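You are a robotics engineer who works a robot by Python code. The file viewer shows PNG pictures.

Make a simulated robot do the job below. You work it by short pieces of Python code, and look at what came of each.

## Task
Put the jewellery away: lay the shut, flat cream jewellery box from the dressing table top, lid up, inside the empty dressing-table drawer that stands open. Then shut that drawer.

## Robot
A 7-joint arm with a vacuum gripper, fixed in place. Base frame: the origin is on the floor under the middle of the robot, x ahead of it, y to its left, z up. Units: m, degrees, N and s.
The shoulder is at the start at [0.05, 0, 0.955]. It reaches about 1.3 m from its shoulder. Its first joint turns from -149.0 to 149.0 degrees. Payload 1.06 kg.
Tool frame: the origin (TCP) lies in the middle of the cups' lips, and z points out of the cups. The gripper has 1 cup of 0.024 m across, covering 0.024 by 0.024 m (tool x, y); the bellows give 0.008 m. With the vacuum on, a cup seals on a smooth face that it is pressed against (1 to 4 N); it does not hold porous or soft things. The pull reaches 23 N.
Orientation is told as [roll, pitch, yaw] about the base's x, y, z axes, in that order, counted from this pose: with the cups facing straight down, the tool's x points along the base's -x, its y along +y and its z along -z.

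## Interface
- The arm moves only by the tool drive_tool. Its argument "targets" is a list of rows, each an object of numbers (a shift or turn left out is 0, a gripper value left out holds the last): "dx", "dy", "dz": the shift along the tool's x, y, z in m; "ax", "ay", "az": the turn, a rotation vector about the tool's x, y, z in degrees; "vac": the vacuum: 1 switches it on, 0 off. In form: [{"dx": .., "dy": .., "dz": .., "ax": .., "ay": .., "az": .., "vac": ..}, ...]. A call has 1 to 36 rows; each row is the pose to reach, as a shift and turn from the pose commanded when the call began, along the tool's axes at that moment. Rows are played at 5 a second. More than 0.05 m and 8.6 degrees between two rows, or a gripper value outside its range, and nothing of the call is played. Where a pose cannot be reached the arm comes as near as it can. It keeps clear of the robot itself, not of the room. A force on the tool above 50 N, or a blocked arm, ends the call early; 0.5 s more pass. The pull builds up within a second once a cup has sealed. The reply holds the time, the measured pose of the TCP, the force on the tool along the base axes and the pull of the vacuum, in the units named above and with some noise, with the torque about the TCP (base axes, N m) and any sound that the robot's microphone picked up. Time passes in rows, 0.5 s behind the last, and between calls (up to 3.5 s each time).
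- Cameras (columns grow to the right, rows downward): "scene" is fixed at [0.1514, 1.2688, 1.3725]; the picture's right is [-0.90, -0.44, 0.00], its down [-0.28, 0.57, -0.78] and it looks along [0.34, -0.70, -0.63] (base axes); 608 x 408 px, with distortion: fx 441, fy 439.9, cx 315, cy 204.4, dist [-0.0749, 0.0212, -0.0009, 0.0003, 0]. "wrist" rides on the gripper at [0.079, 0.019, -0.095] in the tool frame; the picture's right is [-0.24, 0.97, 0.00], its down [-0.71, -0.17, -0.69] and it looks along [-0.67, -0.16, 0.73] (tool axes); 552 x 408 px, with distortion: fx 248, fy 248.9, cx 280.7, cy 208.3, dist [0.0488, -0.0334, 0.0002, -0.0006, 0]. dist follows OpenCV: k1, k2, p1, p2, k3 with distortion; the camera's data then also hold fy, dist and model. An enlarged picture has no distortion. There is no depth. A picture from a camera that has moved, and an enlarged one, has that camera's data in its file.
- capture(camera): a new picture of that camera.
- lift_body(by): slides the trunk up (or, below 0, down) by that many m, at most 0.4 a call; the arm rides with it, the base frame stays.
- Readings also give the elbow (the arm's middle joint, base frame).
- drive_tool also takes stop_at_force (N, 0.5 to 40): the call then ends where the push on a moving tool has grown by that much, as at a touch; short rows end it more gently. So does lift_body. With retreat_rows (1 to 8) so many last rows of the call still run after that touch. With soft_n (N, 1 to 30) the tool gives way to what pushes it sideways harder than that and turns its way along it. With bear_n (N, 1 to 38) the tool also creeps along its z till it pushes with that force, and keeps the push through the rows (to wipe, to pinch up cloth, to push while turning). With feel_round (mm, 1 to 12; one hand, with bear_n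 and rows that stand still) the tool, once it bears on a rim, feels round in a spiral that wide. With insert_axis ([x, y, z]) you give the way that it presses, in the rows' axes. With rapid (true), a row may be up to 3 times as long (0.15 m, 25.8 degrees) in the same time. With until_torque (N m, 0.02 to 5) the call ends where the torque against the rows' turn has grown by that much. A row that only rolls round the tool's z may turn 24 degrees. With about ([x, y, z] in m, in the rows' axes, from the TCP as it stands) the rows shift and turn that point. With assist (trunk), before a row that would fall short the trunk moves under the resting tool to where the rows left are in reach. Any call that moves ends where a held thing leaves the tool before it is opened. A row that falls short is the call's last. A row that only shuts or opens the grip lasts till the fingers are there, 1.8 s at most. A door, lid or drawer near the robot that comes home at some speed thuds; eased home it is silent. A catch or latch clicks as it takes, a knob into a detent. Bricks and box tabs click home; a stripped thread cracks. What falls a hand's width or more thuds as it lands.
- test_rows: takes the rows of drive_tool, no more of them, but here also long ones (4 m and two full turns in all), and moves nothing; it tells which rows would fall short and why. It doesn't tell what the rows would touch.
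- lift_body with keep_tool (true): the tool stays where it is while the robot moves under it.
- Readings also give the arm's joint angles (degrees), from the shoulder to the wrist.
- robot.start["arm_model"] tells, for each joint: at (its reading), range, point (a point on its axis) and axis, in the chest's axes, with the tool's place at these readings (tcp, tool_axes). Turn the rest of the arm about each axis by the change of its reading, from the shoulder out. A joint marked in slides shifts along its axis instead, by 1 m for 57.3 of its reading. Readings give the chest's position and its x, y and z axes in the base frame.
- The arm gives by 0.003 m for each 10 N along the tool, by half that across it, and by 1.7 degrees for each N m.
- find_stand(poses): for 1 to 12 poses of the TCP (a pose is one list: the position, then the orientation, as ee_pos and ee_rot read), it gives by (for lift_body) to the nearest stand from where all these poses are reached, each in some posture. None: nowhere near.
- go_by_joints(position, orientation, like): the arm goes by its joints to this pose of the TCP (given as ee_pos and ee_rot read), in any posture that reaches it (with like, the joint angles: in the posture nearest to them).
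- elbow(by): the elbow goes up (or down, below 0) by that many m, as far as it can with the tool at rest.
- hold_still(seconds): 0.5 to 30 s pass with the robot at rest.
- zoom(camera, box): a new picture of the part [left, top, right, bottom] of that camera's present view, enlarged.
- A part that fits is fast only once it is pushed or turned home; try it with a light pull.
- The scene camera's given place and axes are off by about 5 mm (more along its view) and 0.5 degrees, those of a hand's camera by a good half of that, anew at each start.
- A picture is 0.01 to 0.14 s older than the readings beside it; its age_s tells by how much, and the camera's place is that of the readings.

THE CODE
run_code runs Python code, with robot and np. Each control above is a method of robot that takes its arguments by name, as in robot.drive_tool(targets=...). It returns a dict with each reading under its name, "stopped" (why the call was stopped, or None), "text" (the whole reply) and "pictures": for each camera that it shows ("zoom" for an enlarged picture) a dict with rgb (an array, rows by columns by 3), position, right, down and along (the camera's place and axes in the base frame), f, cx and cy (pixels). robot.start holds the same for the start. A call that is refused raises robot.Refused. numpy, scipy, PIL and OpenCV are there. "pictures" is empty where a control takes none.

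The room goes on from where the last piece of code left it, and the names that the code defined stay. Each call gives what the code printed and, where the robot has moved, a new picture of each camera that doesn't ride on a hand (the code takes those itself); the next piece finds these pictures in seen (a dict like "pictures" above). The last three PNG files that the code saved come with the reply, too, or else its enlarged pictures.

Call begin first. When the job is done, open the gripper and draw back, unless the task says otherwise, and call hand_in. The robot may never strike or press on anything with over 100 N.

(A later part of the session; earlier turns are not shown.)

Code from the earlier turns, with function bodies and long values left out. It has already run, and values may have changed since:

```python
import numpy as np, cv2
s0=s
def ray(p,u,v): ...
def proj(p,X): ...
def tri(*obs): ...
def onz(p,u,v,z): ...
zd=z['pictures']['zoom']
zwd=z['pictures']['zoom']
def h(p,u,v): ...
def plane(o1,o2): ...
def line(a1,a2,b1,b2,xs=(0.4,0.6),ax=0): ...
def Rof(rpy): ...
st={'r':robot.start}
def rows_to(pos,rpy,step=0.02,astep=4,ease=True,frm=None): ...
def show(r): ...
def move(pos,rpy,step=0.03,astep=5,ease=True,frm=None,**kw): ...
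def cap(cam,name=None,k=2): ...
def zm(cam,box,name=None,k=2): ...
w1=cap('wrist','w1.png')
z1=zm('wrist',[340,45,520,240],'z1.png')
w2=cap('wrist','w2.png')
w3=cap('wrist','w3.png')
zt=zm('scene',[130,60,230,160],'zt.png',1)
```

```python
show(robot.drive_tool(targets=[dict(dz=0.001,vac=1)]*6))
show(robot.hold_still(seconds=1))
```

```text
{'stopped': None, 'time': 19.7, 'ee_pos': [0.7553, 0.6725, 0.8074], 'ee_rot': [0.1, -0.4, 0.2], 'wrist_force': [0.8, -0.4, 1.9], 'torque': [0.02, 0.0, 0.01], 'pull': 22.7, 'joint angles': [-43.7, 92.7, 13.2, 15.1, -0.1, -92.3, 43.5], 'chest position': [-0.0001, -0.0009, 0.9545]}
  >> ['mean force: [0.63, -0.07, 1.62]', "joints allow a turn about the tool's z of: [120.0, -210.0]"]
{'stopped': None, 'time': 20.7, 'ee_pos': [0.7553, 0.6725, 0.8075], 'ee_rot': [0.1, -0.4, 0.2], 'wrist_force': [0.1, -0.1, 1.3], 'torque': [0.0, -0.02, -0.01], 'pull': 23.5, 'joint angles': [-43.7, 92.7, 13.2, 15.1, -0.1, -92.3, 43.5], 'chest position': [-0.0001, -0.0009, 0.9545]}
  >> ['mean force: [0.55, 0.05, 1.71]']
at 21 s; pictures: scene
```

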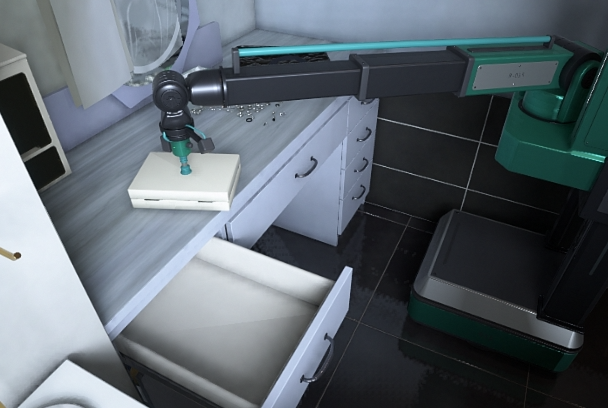

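```python
show(robot.drive_tool(targets=[dict(dz=-0.001*i) for i in range(1,19)]))
show(robot.hold_still(seconds=1.5))
zl=zm('scene',[110,120,260,230],'zl.png')
```

```text
{'stopped': None, 'time': 24.7, 'ee_pos': [0.7559, 0.6721, 0.8253], 'ee_rot': [0.0, -0.4, 0.2], 'wrist_force': [0.8, 0.4, -4.0], 'torque': [0.01, 0.01, 0.0], 'pull': 23.1, 'joint angles': [-43.6, 93.7, 13.3, 15.1, -0.1, -93.3, 43.4], 'chest position': [0.0001, -0.0007, 0.9545]}
  >> ["joints allow a turn about the tool's z of: [120.0, -210.0]"]
{'stopped': None, 'time': 26.2, 'ee_pos': [0.7559, 0.6722, 0.8253], 'ee_rot': [0.0, -0.4, 0.2], 'wrist_force': [0.0, 0.2, -2.2], 'torque': [0.02, 0.01, -0.02], 'pull': 23.1, 'joint angles': [-43.6, 93.7, 13.3, 15.1, -0.1, -93.3, 43.4], 'chest position': [0.0001, -0.0007, 0.9545]}
  >> ['mean force: [0.26, 0.06, -3.03]']
at 26 s; pictures: scene, zl.png
```

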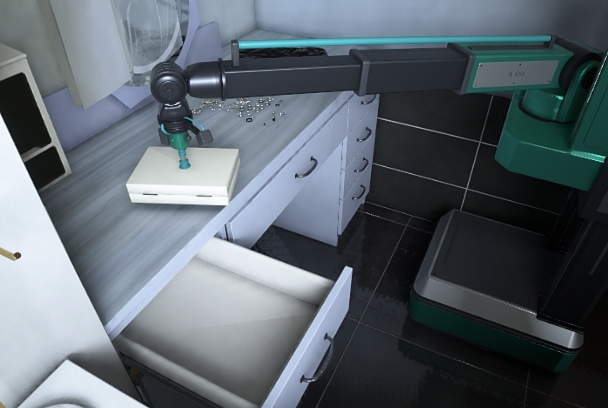

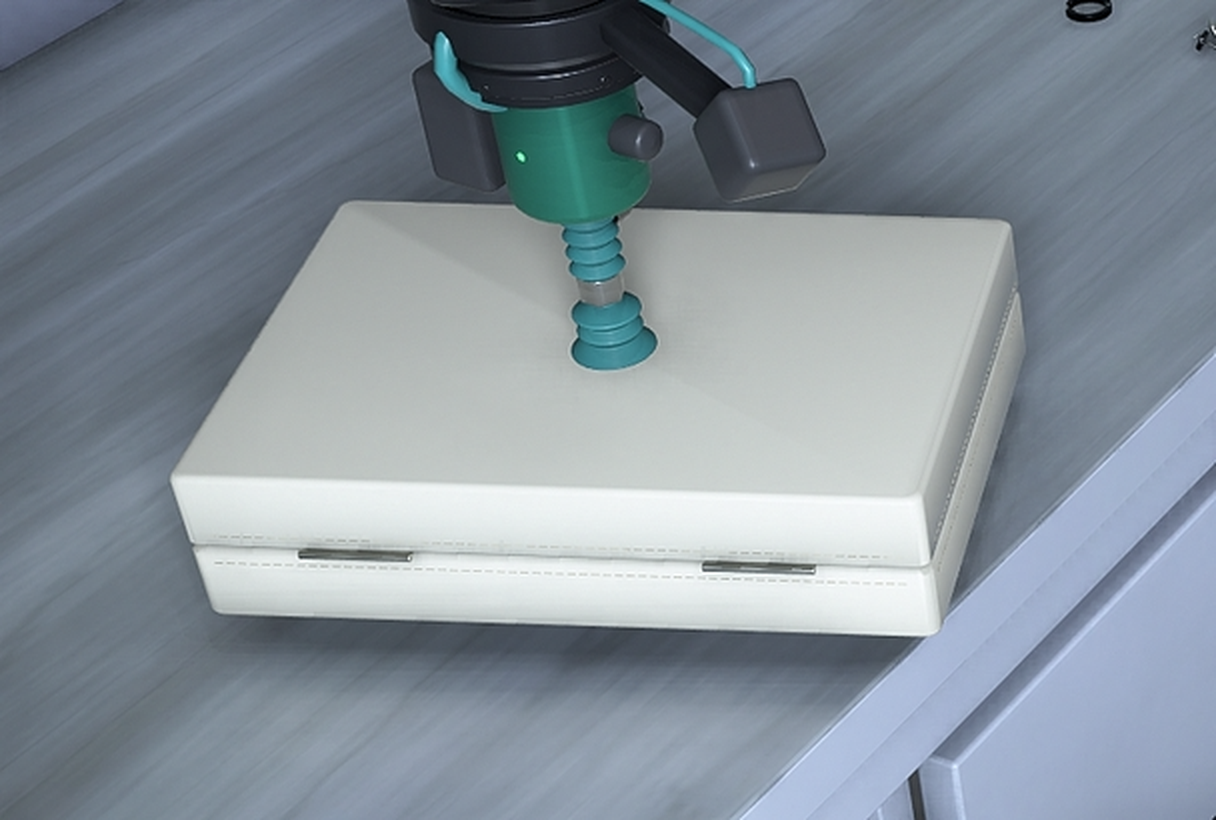

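```python
move([0.7555,0.672,0.85],[0,0,0],step=0.006)
print(robot.test_rows(targets=rows_to([0.51,0.857,0.85],[0,0,66.4],0.012,2.7))['text'])
move([0.51,0.857,0.85],[0,0,66.4],step=0.012,astep=2.7)
show(robot.hold_still(seconds=1))
w5=cap('wrist','w5.png')
s5=cap('scene','s5.png')
```

```text
{'stopped': None, 'time': 27.9, 'ee_pos': [0.755, 0.6729, 0.8502], 'ee_rot': [-0.1, 0.2, 0.3], 'wrist_force': [1.2, -0.2, -3.2], 'torque': [0.0, -0.01, 0.02], 'pull': 23.0, 'joint angles': [-43.6, 95.2, 13.4, 15.2, 0.0, -95.3, 43.5], 'chest position': [0.0001, -0.0007, 0.9545]}
  >> ["joints allow a turn about the tool's z of: [120.0, -210.0]"]
every row is in reach
{'stopped': None, 'time': 35.6, 'ee_pos': [0.5109, 0.8579, 0.8492], 'ee_rot': [0.2, -0.3, 66.1], 'wrist_force': [-0.5, 0.7, -2.6], 'torque': [-0.03, -0.02, -0.02], 'pull': 22.6, 'joint angles': [-61.7, 95.1, 13.4, 15.1, 0.2, -94.9, -4.3], 'chest position': [0.0001, -0.0006, 0.9545]}
  >> ["joints allow a turn about the tool's z of: [170.0, -160.0]"]
{'stopped': None, 'time': 36.6, 'ee_pos': [0.5111, 0.8577, 0.849], 'ee_rot': [0.2, -0.3, 66.1], 'wrist_force': [-0.8, 0.3, -3.3], 'torque': [-0.01, 0.0, 0.01], 'pull': 22.6, 'joint angles': [-61.7, 95.1, 13.4, 15.1, 0.2, -94.9, -4.3], 'chest position': [0.0001, -0.0006, 0.9545]}
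  >> ['mean force: [0.08, 0.13, -3.16]']
at 37 s; pictures: scene, w5.png, s5.png
```

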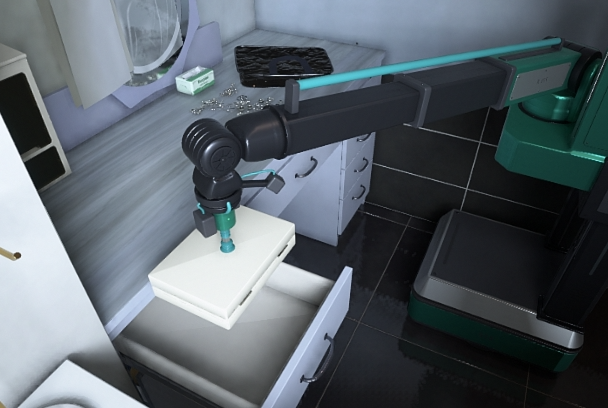

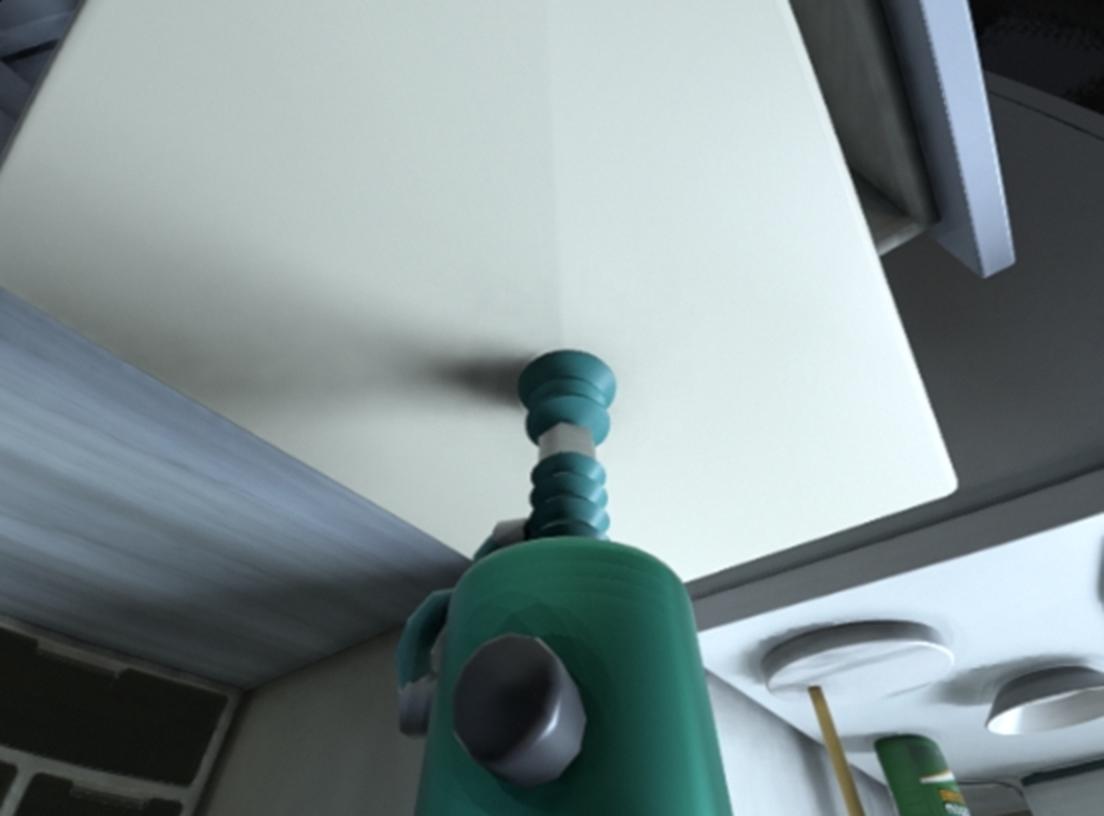

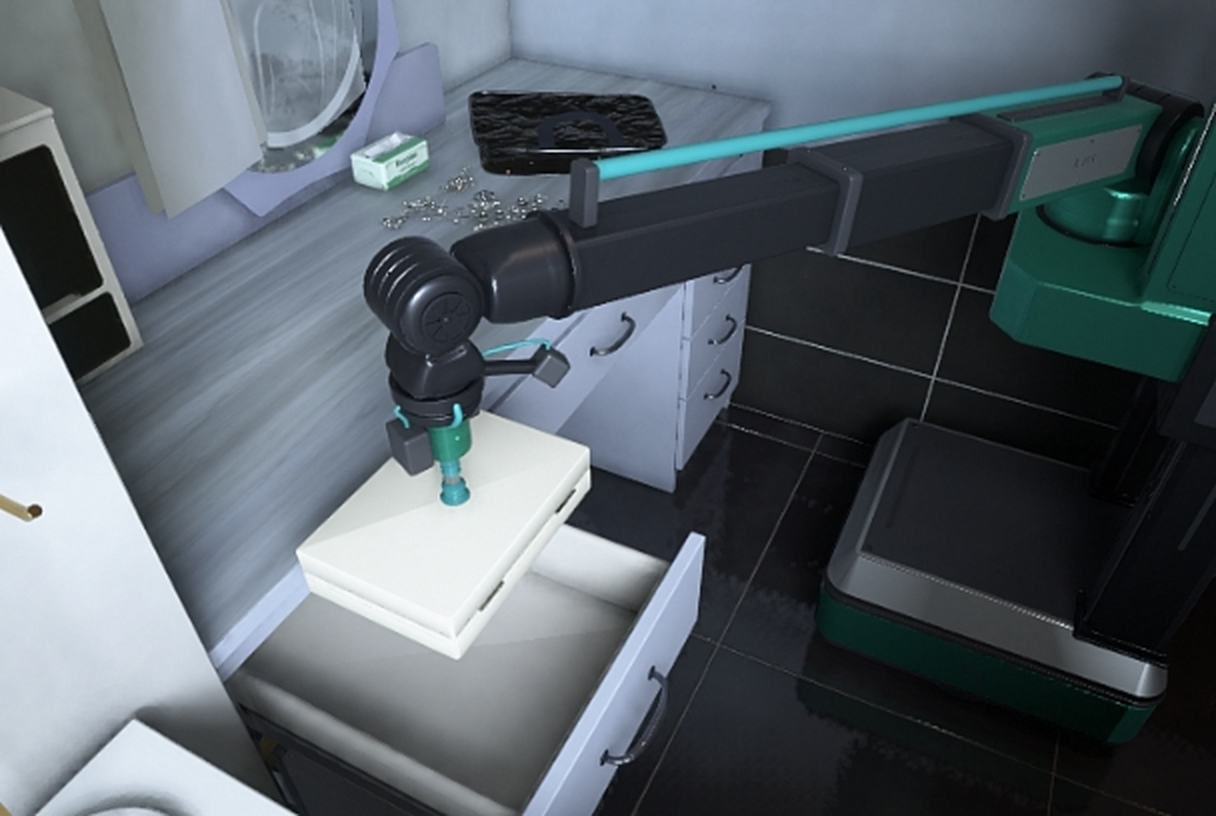

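```python
C=np.array([onz(*h(s5,u,v),0.848) for u,v in [(297,550),(454,637),(590,448)]]);print(C,(C[0]+C[2])/2)
print(np.degrees(np.arctan2(*(C[1]-C[2])[[1,0]])),np.degrees(np.arctan2(*(C[0]-C[1])[[1,0]])))
print('front +y top', tri(h(w5,1015,263),h(zwd,989,143)), tri(h(w5,985,278),h(zwd,977,176)))
print('+y wall front corner',onz(*h(w5,930,225),0.675))
print('table edge',onz(*h(s0,210,655),0.76),onz(*h(s0,450,410),0.76),onz(*h(w2,1104,462),0.76),onz(*h(w2,660,0),0.76))
print(robot.test_rows(targets=rows_to([0.51,0.857,0.62],[0,0,66.4],0.02))['text'])
```

```text
[[0.5934 0.9651 0.848 ]
 [0.433  0.9787 0.848 ]
 [0.4407 0.7546 0.848 ]] [0.51705 0.85985 0.848  ]
91.96788937568394 -4.846404830973914
front +y top (array([0.3467, 1.0368, 0.6969]), [0.0003, 0.0003]) (array([0.3607, 1.0371, 0.697 ]), [0.0005, 0.0005])
+y wall front corner [0.3706 1.0042 0.675 ]
table edge [0.6526 1.0373 0.76  ] [0.6576 0.6801 0.76  ] [0.641  0.9846 0.76  ] [0.6446 0.4501 0.76  ]
every row is in reach
at 37 s; pictures: scene
```

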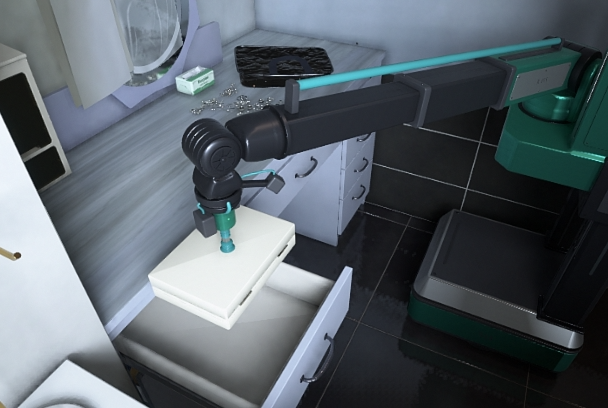

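```python
move([0.51,0.857,0.72],[0,0,66.2],step=0.005,ease=False,stop_at_force=3)
show(robot.hold_still(seconds=1))
w6=cap('wrist','w6.png')
z6=zm('scene',[90,200,380,408],'z6.png')
```

```text
{'stopped': None, 'time': 42.3, 'ee_pos': [0.5096, 0.8574, 0.7214], 'ee_rot': [-0.2, 0.2, 66.0], 'wrist_force': [0.0, -0.4, -3.5], 'torque': [0.01, 0.0, -0.01], 'pull': 23.3, 'joint angles': [-61.8, 87.6, 13.3, 14.9, -0.2, -87.7, -4.2], 'chest position': [0.0, -0.0006, 0.9545]}
  >> ["joints allow a turn about the tool's z of: [170.0, -160.0]"]
{'stopped': None, 'time': 43.3, 'ee_pos': [0.5096, 0.8574, 0.7216], 'ee_rot': [-0.2, 0.2, 66.0], 'wrist_force': [0.1, -0.7, -3.4], 'torque': [0.01, 0.02, 0.02], 'pull': 23.0, 'joint angles': [-61.8, 87.6, 13.3, 14.9, -0.2, -87.7, -4.2], 'chest position': [0.0001, -0.0006, 0.9545]}
  >> ['mean force: [0.01, -0.02, -3.23]']
at 43 s; pictures: scene, w6.png, z6.png
```

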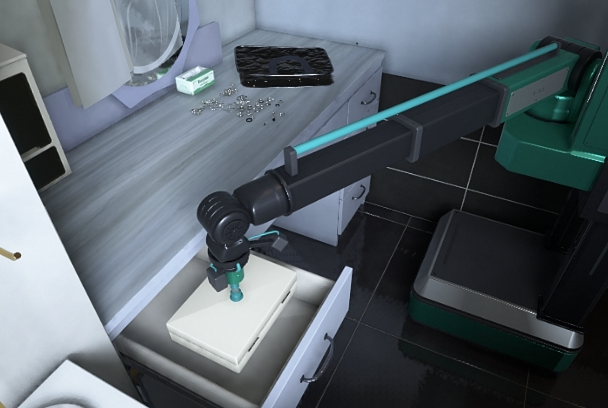

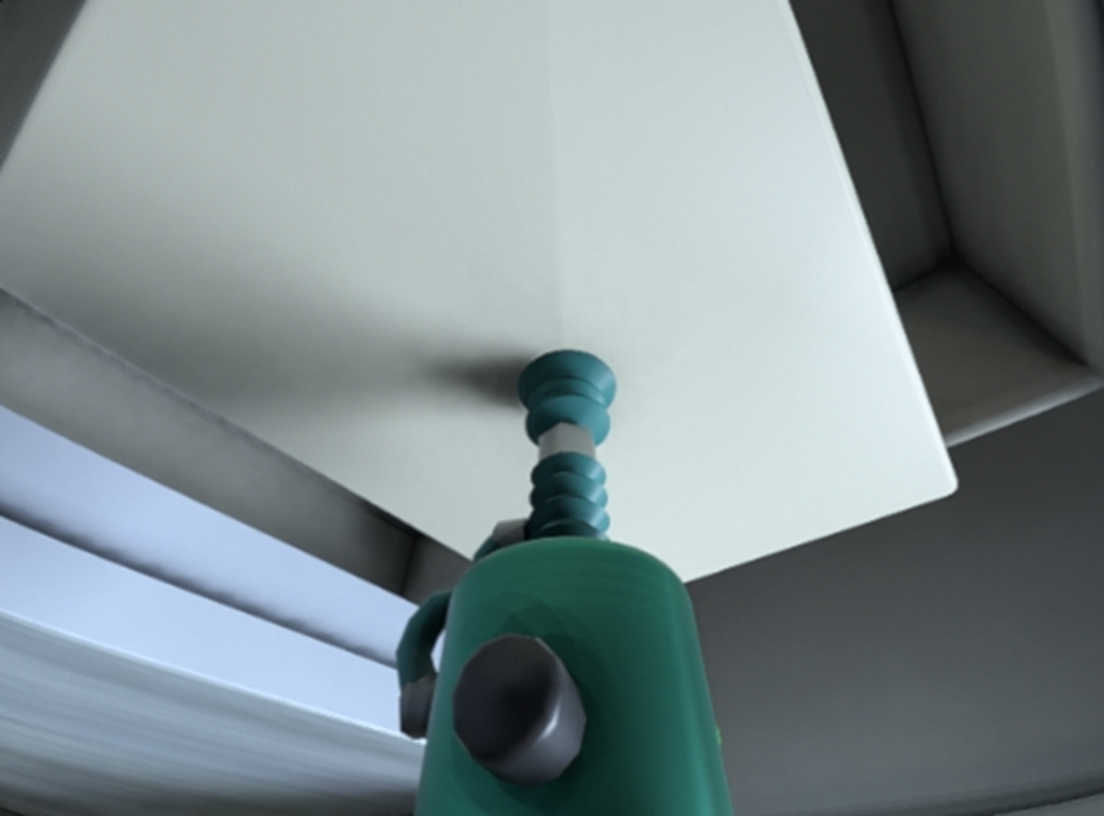

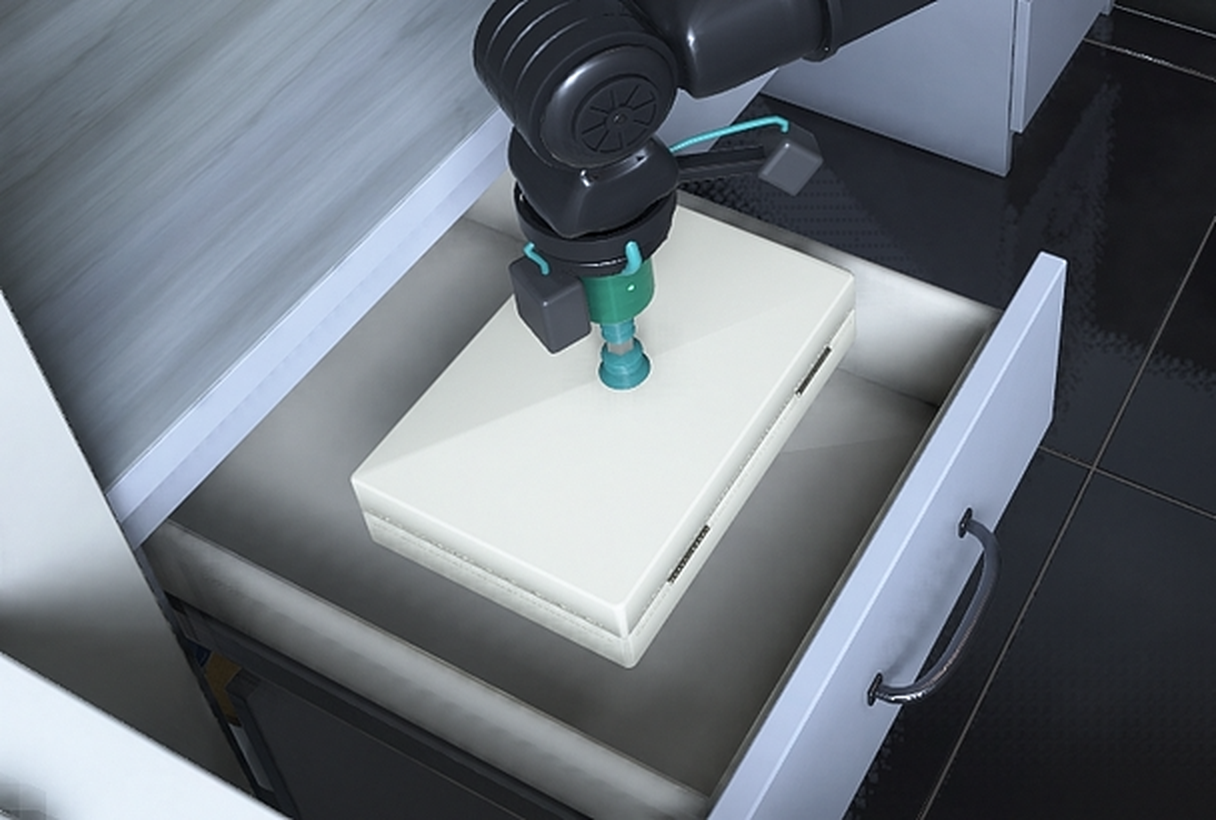

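```python
r=move([0.51,0.857,0.66],[0,0,66.2],step=0.004,ease=False,stop_at_force=3)
if r['stopped'] is None:
    r=move([0.51,0.857,0.612],[0,0,66.2],step=0.0015,ease=False,stop_at_force=3.5)
show(robot.hold_still(seconds=1))
w7=cap('wrist','w7.png')
z7=zm('scene',[90,200,380,408],'z7.png')
```

```text
{'stopped': None, 'time': 47.0, 'ee_pos': [0.5111, 0.8568, 0.6592], 'ee_rot': [0.3, -0.1, 66.5], 'wrist_force': [-0.5, 0.3, -3.3], 'torque': [-0.02, -0.01, 0.01], 'pull': 23.0, 'joint angles': [-61.7, 84.0, 13.5, 15.1, 0.2, -83.8, -4.8], 'chest position': [0.0, -0.0006, 0.9545]}
  >> ["joints allow a turn about the tool's z of: [170.0, -160.0]"]
{'stopped': "stopped in row 19: the force on the tool changed by as much as was asked; the commanded pose now lies on the row's line, as far along as the tool got", 'time': 51.2, 'ee_pos': [0.5101, 0.8559, 0.6353], 'ee_rot': [0.3, -0.2, 66.5], 'wrist_force': [-0.2, 0.1, -1.2], 'torque': [0.01, -0.06, 0.0], 'pull': 23.3, 'joint angles': [-61.7, 82.6, 13.5, 15.1, 0.2, -82.4, -4.8], 'chest position': [0.0, -0.0007, 0.9545]}
  >> ["joints allow a turn about the tool's z of: [170.0, -160.0]", "stopped in row 19: the force on the tool changed by as much as was asked; the commanded pose now lies on the row's line, as far along as the tool got"]
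{'stopped': None, 'time': 52.2, 'ee_pos': [0.5101, 0.8559, 0.6353], 'ee_rot': [0.3, -0.2, 66.5], 'wrist_force': [0.2, -0.9, -3.4], 'torque': [0.02, -0.03, 0.01], 'pull': 22.1, 'joint angles': [-61.7, 82.6, 13.5, 15.1, 0.2, -82.4, -4.8], 'chest position': [0.0, -0.0007, 0.9545]}
  >> ['mean force: [0.16, -0.02, -2.0]']
at 52 s; pictures: scene, w7.png, z7.png
```

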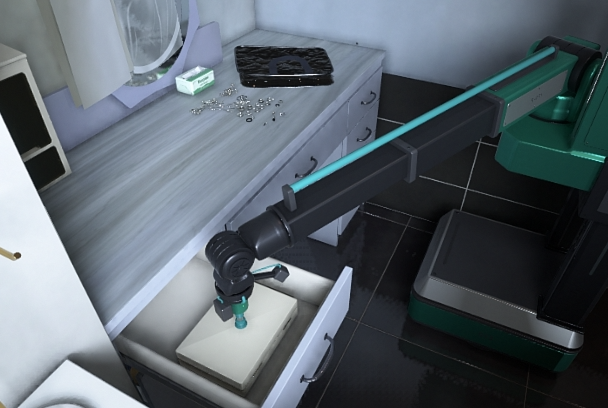

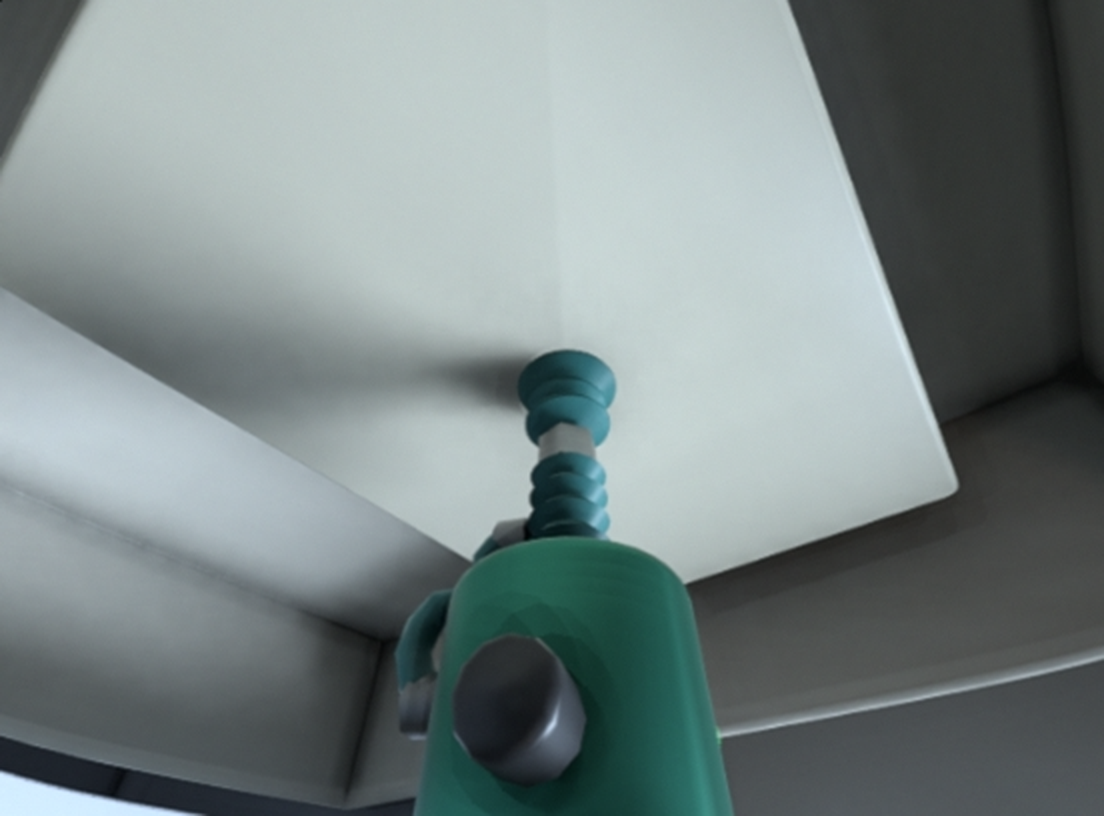

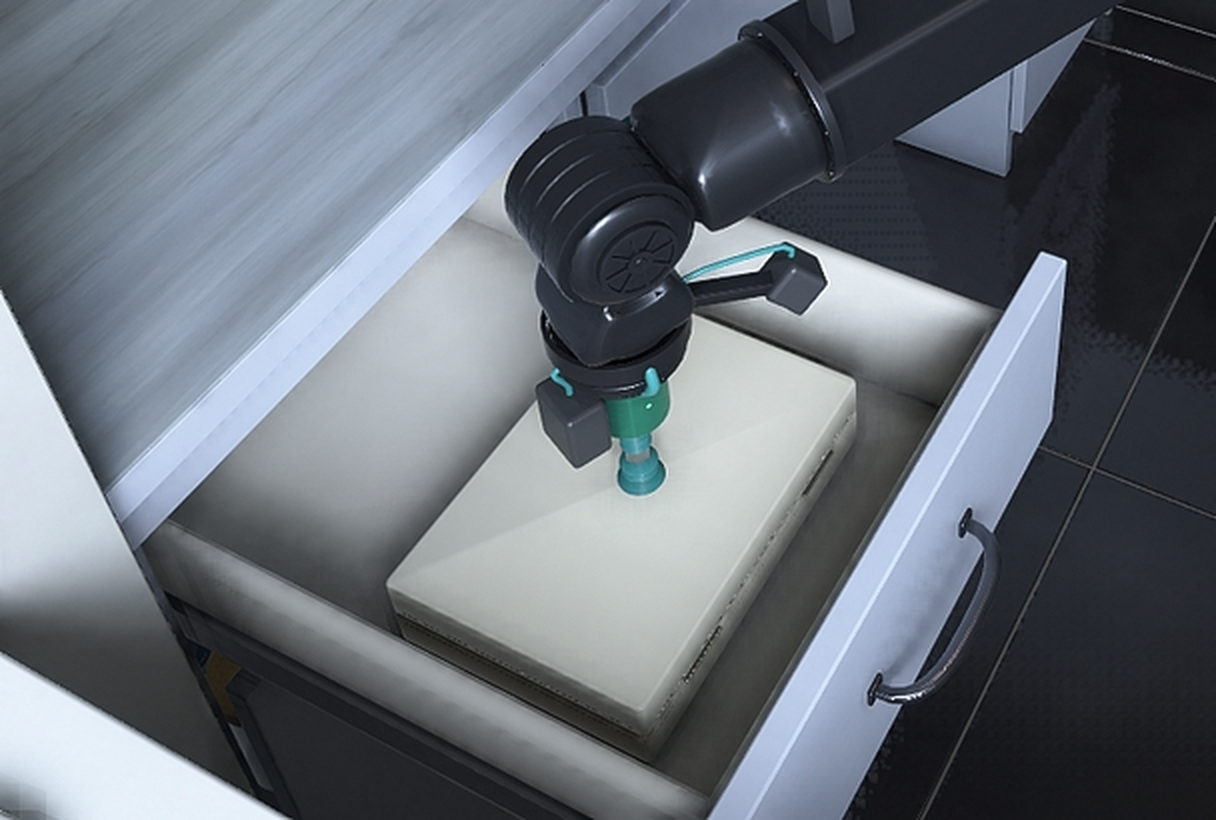

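```python
show(robot.drive_tool(targets=[dict(dz=0.0005*i) for i in range(1,6)]))
show(robot.hold_still(seconds=1.5))
```

```text
{'stopped': None, 'time': 53.3, 'ee_pos': [0.5101, 0.8559, 0.6352], 'ee_rot': [0.3, -0.2, 66.5], 'wrist_force': [-1.0, -0.5, 2.5], 'torque': [0.05, -0.02, -0.02], 'pull': 23.1, 'joint angles': [-61.7, 82.6, 13.5, 15.1, 0.2, -82.4, -4.8], 'chest position': [-0.0002, -0.001, 0.9546]}
  >> ["joints allow a turn about the tool's z of: [170.0, -160.0]"]
{'stopped': None, 'time': 54.8, 'ee_pos': [0.5094, 0.8558, 0.6341], 'ee_rot': [0.3, -0.2, 66.5], 'wrist_force': [0.3, 0.6, 0.4], 'torque': [-0.01, -0.03, 0.02], 'pull': 22.8, 'joint angles': [-61.7, 82.6, 13.5, 15.1, 0.2, -82.4, -4.8], 'chest position': [-0.0001, -0.0009, 0.9545]}
  >> ['mean force: [0.22, -0.08, 1.75]']
at 55 s; pictures: scene
```

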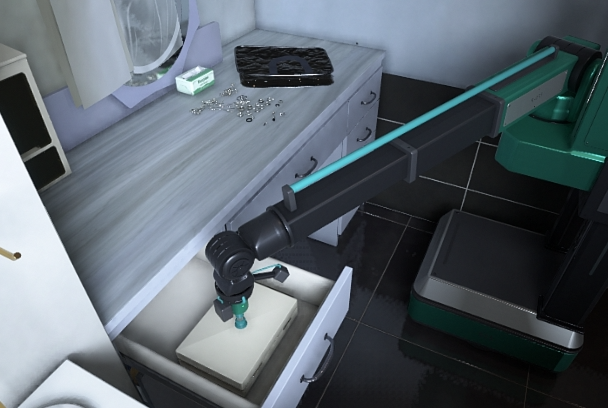

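```python
show(robot.drive_tool(targets=[dict(vac=0)]*6))
r=show(robot.hold_still(seconds=1))
assert r['pull']<1
show(robot.drive_tool(targets=[dict(dz=-0.002*i) for i in range(1,9)]))
move([0.51,0.857,0.85],[0,0,66.2],step=0.03)
w8=cap('wrist','w8.png')
z8=zm('scene',[90,200,380,408],'z8.png')
```

```text
{'stopped': None, 'time': 56.7, 'ee_pos': [0.5104, 0.8556, 0.6336], 'ee_rot': [-0.3, 0.1, 66.5], 'wrist_force': [0.3, 0.1, 2.0], 'torque': [0.02, -0.02, -0.02], 'pull': 0.1, 'joint angles': [-61.8, 82.5, 13.6, 15.1, -0.2, -82.6, -4.7], 'chest position': [-0.0001, -0.0008, 0.9545]}
  >> ['mean force: [0.07, -0.55, 1.13]', "joints allow a turn about the tool's z of: [170.0, -160.0]"]
{'stopped': None, 'time': 57.7, 'ee_pos': [0.5104, 0.8556, 0.6336], 'ee_rot': [-0.3, 0.1, 66.5], 'wrist_force': [0.0, -2.0, 1.0], 'torque': [0.0, 0.0, 0.03], 'pull': 0.0, 'joint angles': [-61.8, 82.5, 13.6, 15.1, -0.2, -82.6, -4.7], 'chest position': [-0.0001, -0.0008, 0.9545]}
  >> ['mean force: [-0.11, -0.72, 1.15]']
{'stopped': None, 'time': 59.7, 'ee_pos': [0.5085, 0.8563, 0.6494], 'ee_rot': [-0.3, 0.1, 66.5], 'wrist_force': [0.2, 0.7, 1.0], 'torque': [-0.01, 0.01, 0.0], 'pull': 0.1, 'joint angles': [-61.8, 83.4, 13.5, 15.1, -0.2, -83.5, -4.7], 'chest position': [0.0, -0.0007, 0.9545]}
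  >> ["joints allow a turn about the tool's z of: [170.0, -160.0]"]
{'stopped': None, 'time': 62.3, 'ee_pos': [0.5101, 0.8573, 0.8495], 'ee_rot': [0.2, -0.3, 66.0], 'wrist_force': [0.3, 0.0, 0.4], 'torque': [0.0, -0.01, -0.01], 'pull': 0.1, 'joint angles': [-61.7, 95.1, 13.5, 15.0, 0.2, -94.9, -4.3], 'chest position': [0.0, -0.0007, 0.9545]}
  >> ["joints allow a turn about the tool's z of: [170.0, -160.0]"]
at 62 s; pictures: scene, w8.png, z8.png
```

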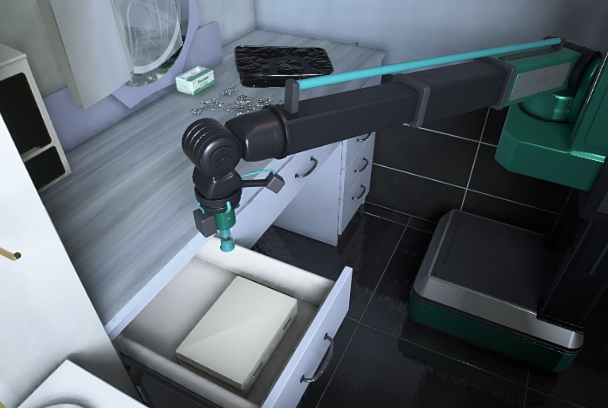

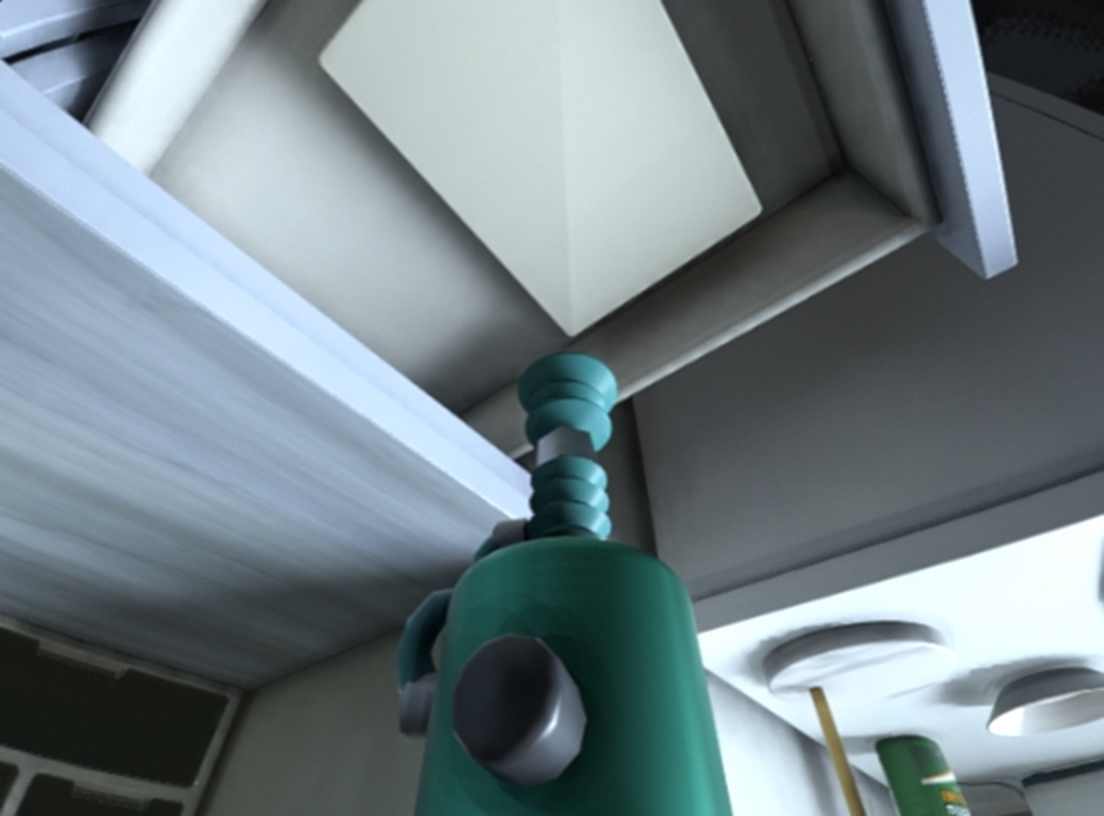

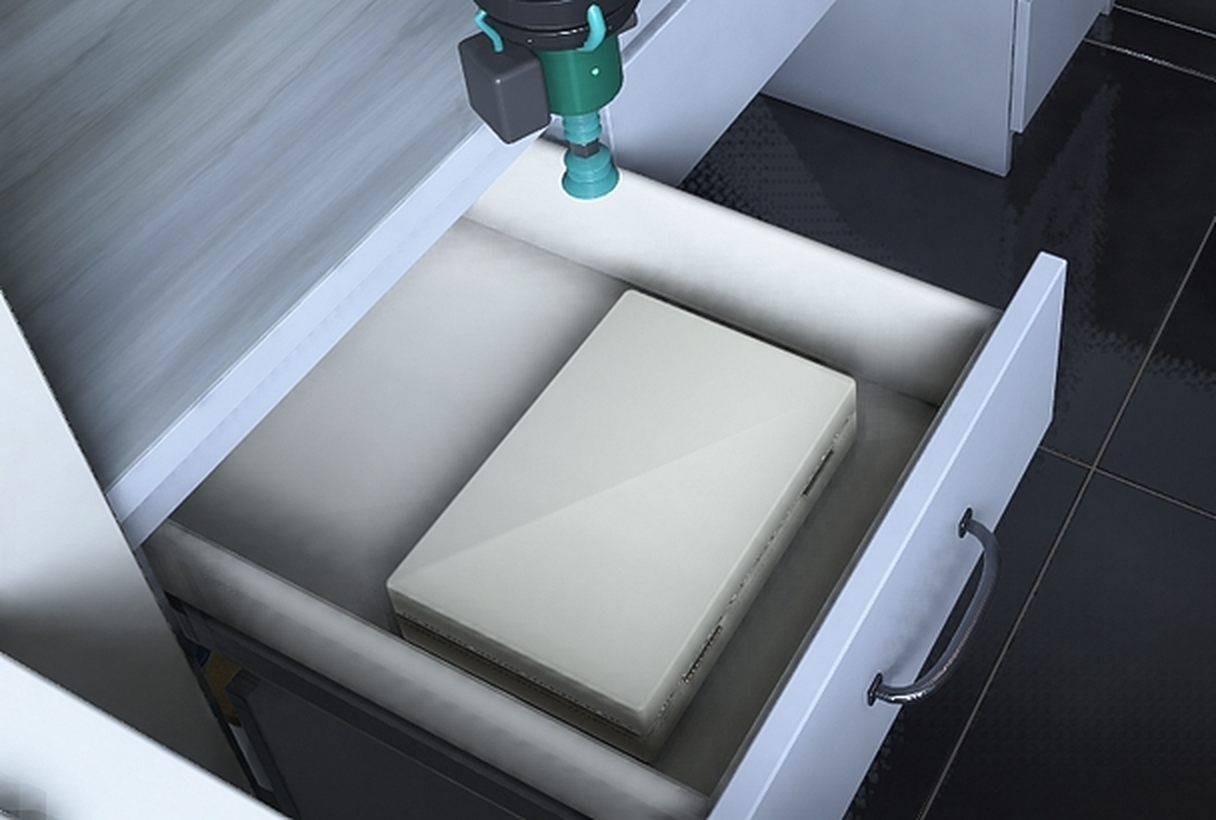

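```python
move([0.28,0.85,0.85],[0,0,75],step=0.03)
print(robot.test_rows(targets=rows_to([0.28,0.85,0.80],[-90,0,90],0.03,5))['text'])
print(robot.find_stand(poses=[[0.28,0.85,0.80,-90,0,90],[0.30,0.858,0.665,-90,0,90],[0.67,0.858,0.665,-90,0,90]])['text'])
print('middle drawer front corner',tri(h(zd,608,52),h(z1,499,96)))
```

```text
{'stopped': None, 'time': 65.0, 'ee_pos': [0.2803, 0.8479, 0.8503], 'ee_rot': [-0.2, -0.1, 74.9], 'wrist_force': [-0.2, 0.4, -0.1], 'torque': [0.02, -0.01, -0.01], 'pull': 0.0, 'joint angles': [-74.8, 95.7, 10.8, 12.2, -0.2, -95.7, -0.1], 'chest position': [-0.0001, -0.0007, 0.9545]}
  >> ["joints allow a turn about the tool's z of: [170.0, -170.0]"]
every row is in reach
by: -0.2
middle drawer front corner (array([0.6477, 0.6737, 0.7035]), [0.0033, 0.0033])
at 65 s; pictures: scene
```

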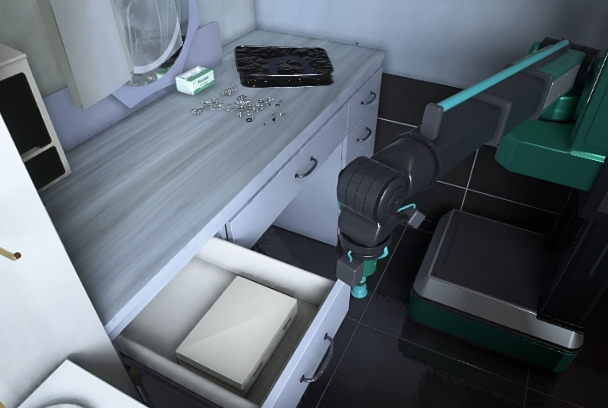

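```python
move([0.28,0.858,0.86],[-90,0,90],step=0.03,astep=5)
show(robot.lift_body(by=-0.19))
print(robot.test_rows(targets=rows_to([0.67,0.858,0.666],[-90,0,90],0.03,5))['text'])
w9=cap('wrist','w9.png')
s9=cap('scene','s9.png')
```

```text
{'stopped': None, 'time': 70.8, 'ee_pos': [0.2797, 0.8598, 0.86], 'ee_rot': [-89.4, 0.1, 90.3], 'wrist_force': [1.0, 0.2, 0.4], 'torque': [0.0, 0.03, -0.01], 'pull': 0.0, 'joint angles': [-87.5, 83.8, 10.4, 11.7, -89.7, -87.2, 5.9], 'chest position': [-0.0001, -0.0007, 0.9545]}
  >> ["joints allow a turn about the tool's z of: [160.0, -170.0]"]
{'stopped': None, 'time': 73.5, 'ee_pos': [0.2816, 0.8599, 0.6713], 'ee_rot': [-89.4, 0.1, 90.3], 'wrist_force': [0.3, 0.3, 0.6], 'torque': [-0.02, 0.0, 0.02], 'pull': 0.0, 'joint angles': [-87.4, 83.9, 10.4, 11.7, -89.7, -87.1, 5.9], 'chest position': [-0.0005, 0.0007, 0.7646]}
every row is in reach
at 73 s; pictures: scene, w9.png, s9.png
```

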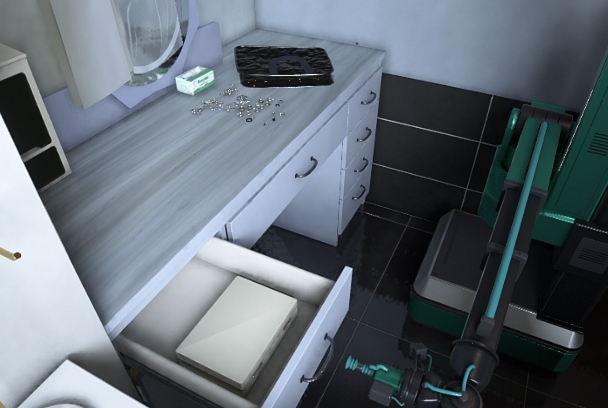

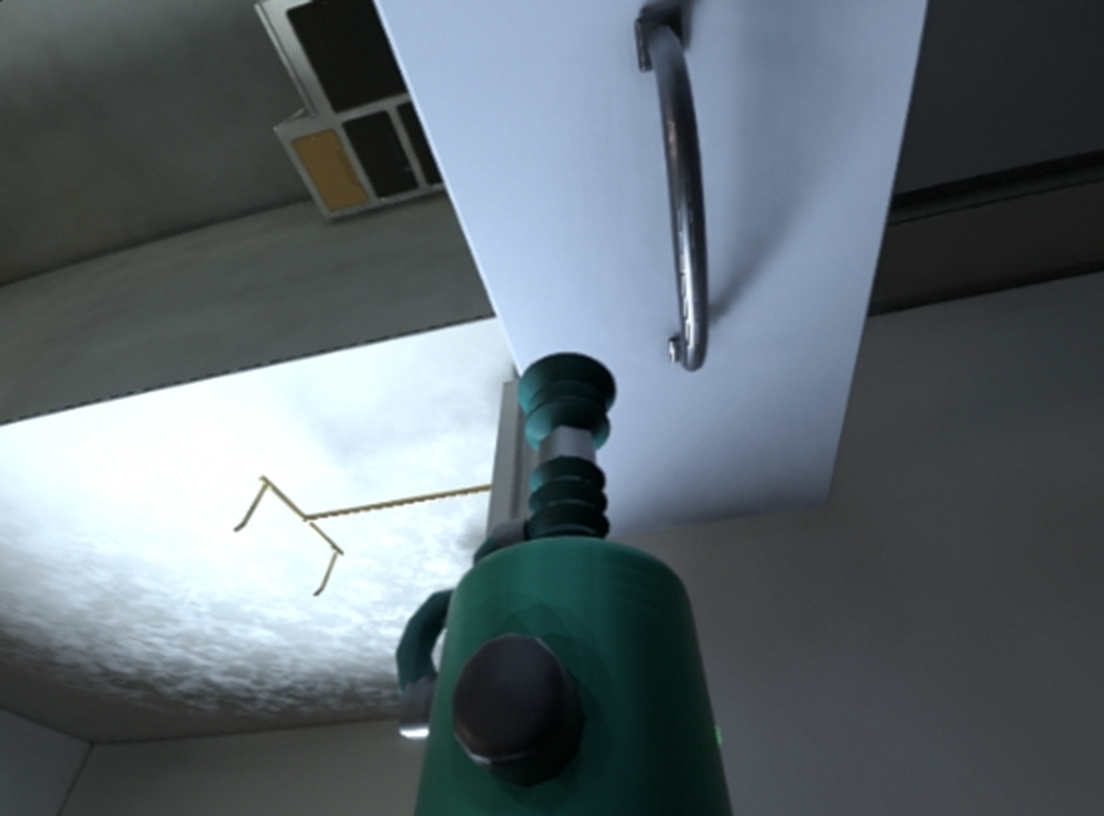

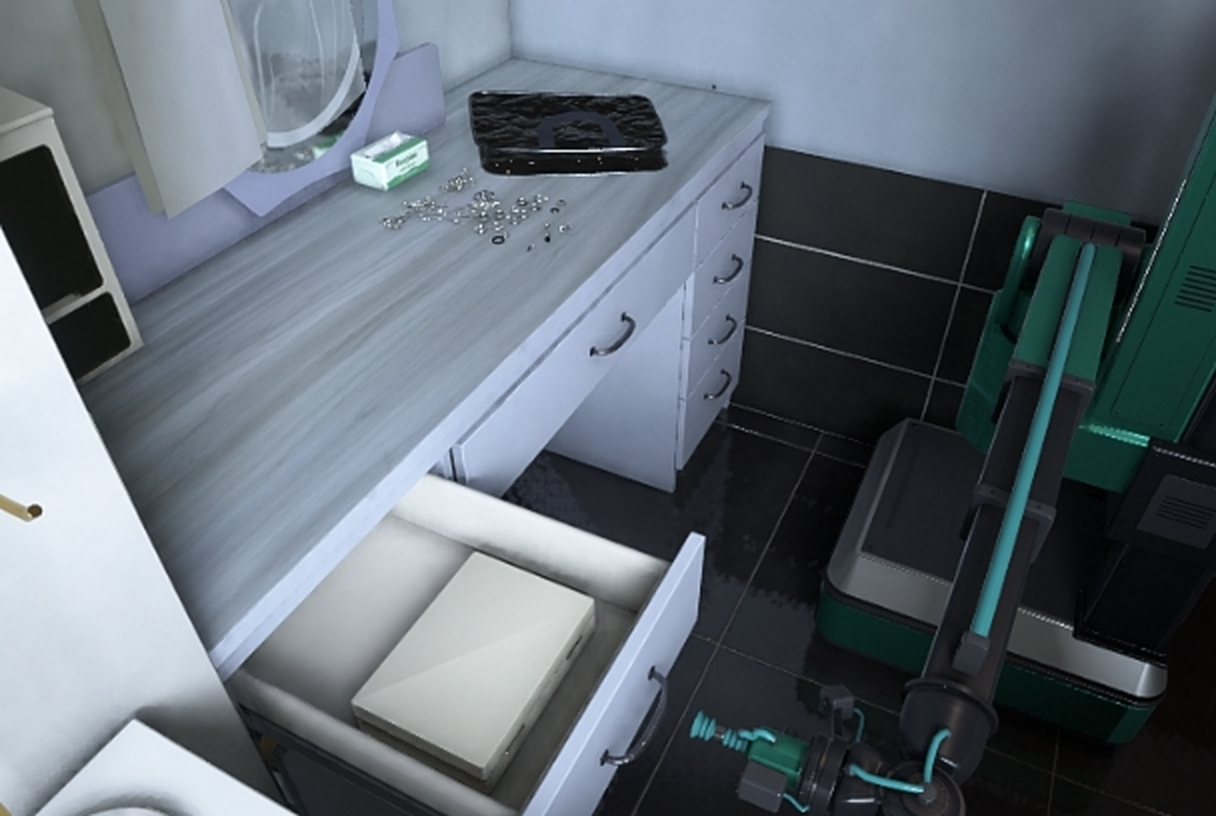

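```python
move([0.33,0.858,0.667],[-90,0,90],step=0.004,ease=False,stop_at_force=3)
r=move([0.375,0.858,0.667],[-90,0,90],step=0.002,ease=False,stop_at_force=10)
show(robot.hold_still(seconds=1))
w10=cap('wrist','w10.png')
```

```text
{'stopped': None, 'time': 76.5, 'ee_pos': [0.3311, 0.8575, 0.6674], 'ee_rot': [-90.3, -0.3, 89.7], 'wrist_force': [-0.1, 0.2, -0.7], 'torque': [0.01, 0.0, -0.01], 'pull': 0.0, 'joint angles': [-84.2, 83.5, 10.5, 11.8, -90.9, -84.5, 6.8], 'chest position': [-0.0006, 0.0007, 0.7645]}
  >> ["joints allow a turn about the tool's z of: [160.0, -170.0]"]
{'stopped': None, 'time': 81.3, 'ee_pos': [0.3692, 0.86, 0.666], 'ee_rot': [-90.1, 0.5, 89.9], 'wrist_force': [-3.7, -0.3, -1.5], 'torque': [0.02, -0.04, 0.05], 'pull': 0.0, 'joint angles': [-81.5, 83.5, 10.7, 11.9, -91.0, -81.7, 6.1], 'chest position': [-0.0006, 0.0007, 0.7645]}
  >> ["joints allow a turn about the tool's z of: [160.0, -170.0]"]
{'stopped': None, 'time': 82.3, 'ee_pos': [0.3692, 0.86, 0.666], 'ee_rot': [-90.1, 0.5, 89.9], 'wrist_force': [-3.3, -0.8, -1.6], 'torque': [-0.03, -0.02, 0.01], 'pull': 0.1, 'joint angles': [-81.5, 83.5, 10.7, 11.9, -91.1, -81.7, 6.1], 'chest position': [-0.0006, 0.0007, 0.7645]}
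  >> ['mean force: [-3.95, -1.13, -1.62]']
at 82 s; pictures: scene, w10.png
```

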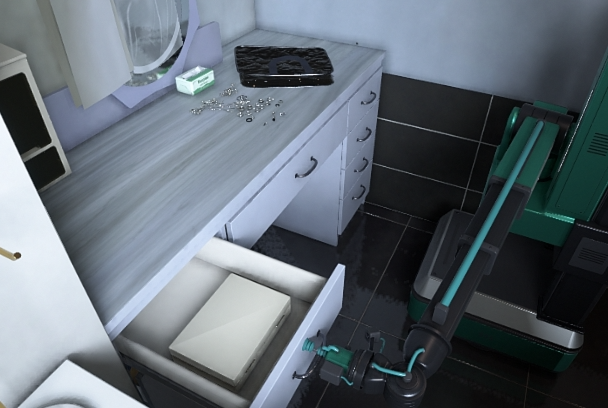

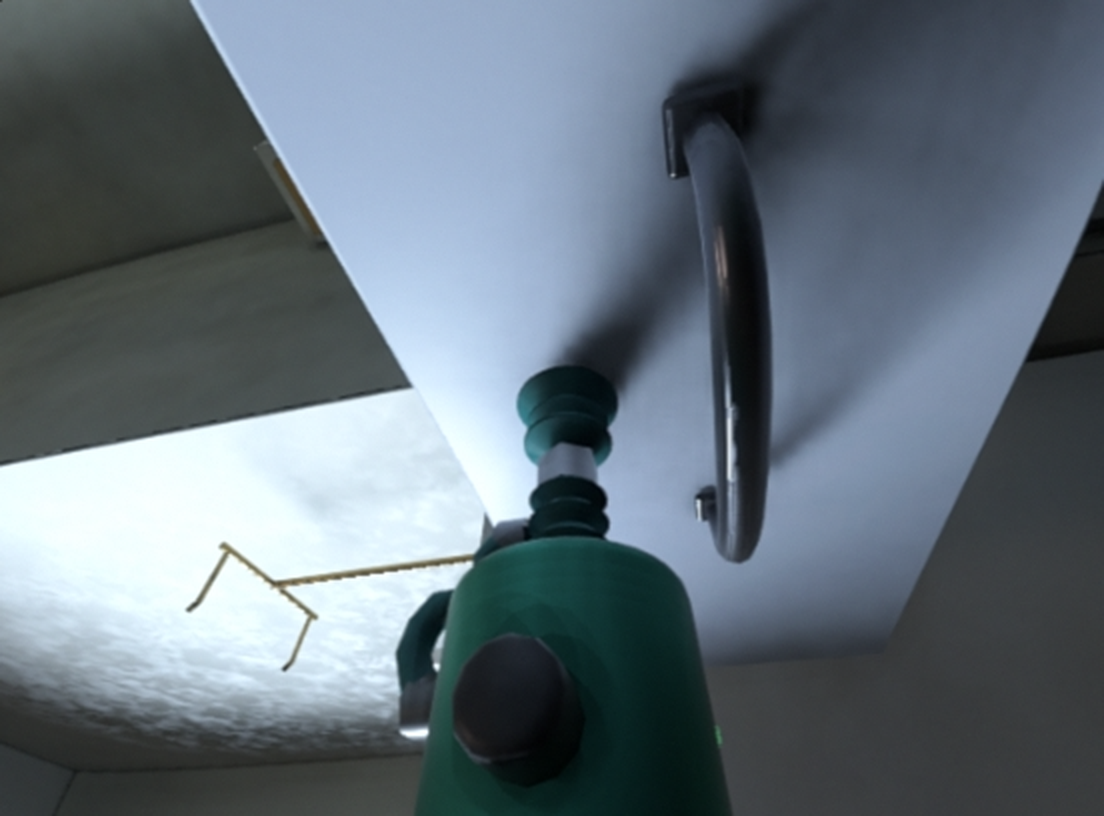

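```python
r=move([0.50,0.858,0.667],[-90,0,90],step=0.004,ease=False,stop_at_force=8,frm=([0.375,0.858,0.667],[-90,0,90]))
sa=cap('scene','sa.png')
if r['stopped'] is None:
    r=move([0.62,0.858,0.667],[-90,0,90],step=0.004,ease=False,stop_at_force=8,frm=([0.50,0.858,0.667],[-90,0,90]))
show(robot.hold_still(seconds=1))
w11=cap('wrist','w11.png')
z11=zm('scene',[90,200,380,408],'z11.png')
```

```text
{'stopped': None, 'time': 89.2, 'ee_pos': [0.4974, 0.8593, 0.6664], 'ee_rot': [-90.0, 0.5, 90.3], 'wrist_force': [-3.1, 1.1, 0.6], 'torque': [0.0, 0.01, -0.03], 'pull': 0.0, 'joint angles': [-73.5, 83.7, 11.4, 12.6, -92.0, -73.3, 6.1], 'chest position': [-0.0007, 0.0007, 0.7645]}
  >> ["joints allow a turn about the tool's z of: [160.0, -170.0]"]
{'stopped': None, 'time': 95.7, 'ee_pos': [0.6171, 0.8581, 0.6664], 'ee_rot': [-90.1, 0.5, 90.5], 'wrist_force': [-4.2, 0.6, 0.6], 'torque': [-0.03, 0.01, -0.01], 'pull': 0.0, 'joint angles': [-66.3, 83.9, 12.6, 13.8, -92.8, -66.1, 6.2], 'chest position': [-0.0007, 0.0007, 0.7645]}
  >> ["joints allow a turn about the tool's z of: [160.0, -170.0]"]
{'stopped': None, 'time': 96.7, 'ee_pos': [0.6172, 0.8581, 0.6664], 'ee_rot': [-90.1, 0.5, 90.3], 'wrist_force': [-3.3, 1.4, 0.4], 'torque': [0.01, 0.01, -0.02], 'pull': 0.1, 'joint angles': [-66.3, 83.9, 12.6, 13.8, -92.8, -66.2, 6.2], 'chest position': [-0.0007, 0.0007, 0.7645]}
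  >> ['mean force: [-3.59, 0.72, 0.33]']
at 97 s; pictures: scene, sa.png, w11.png, z11.png
```

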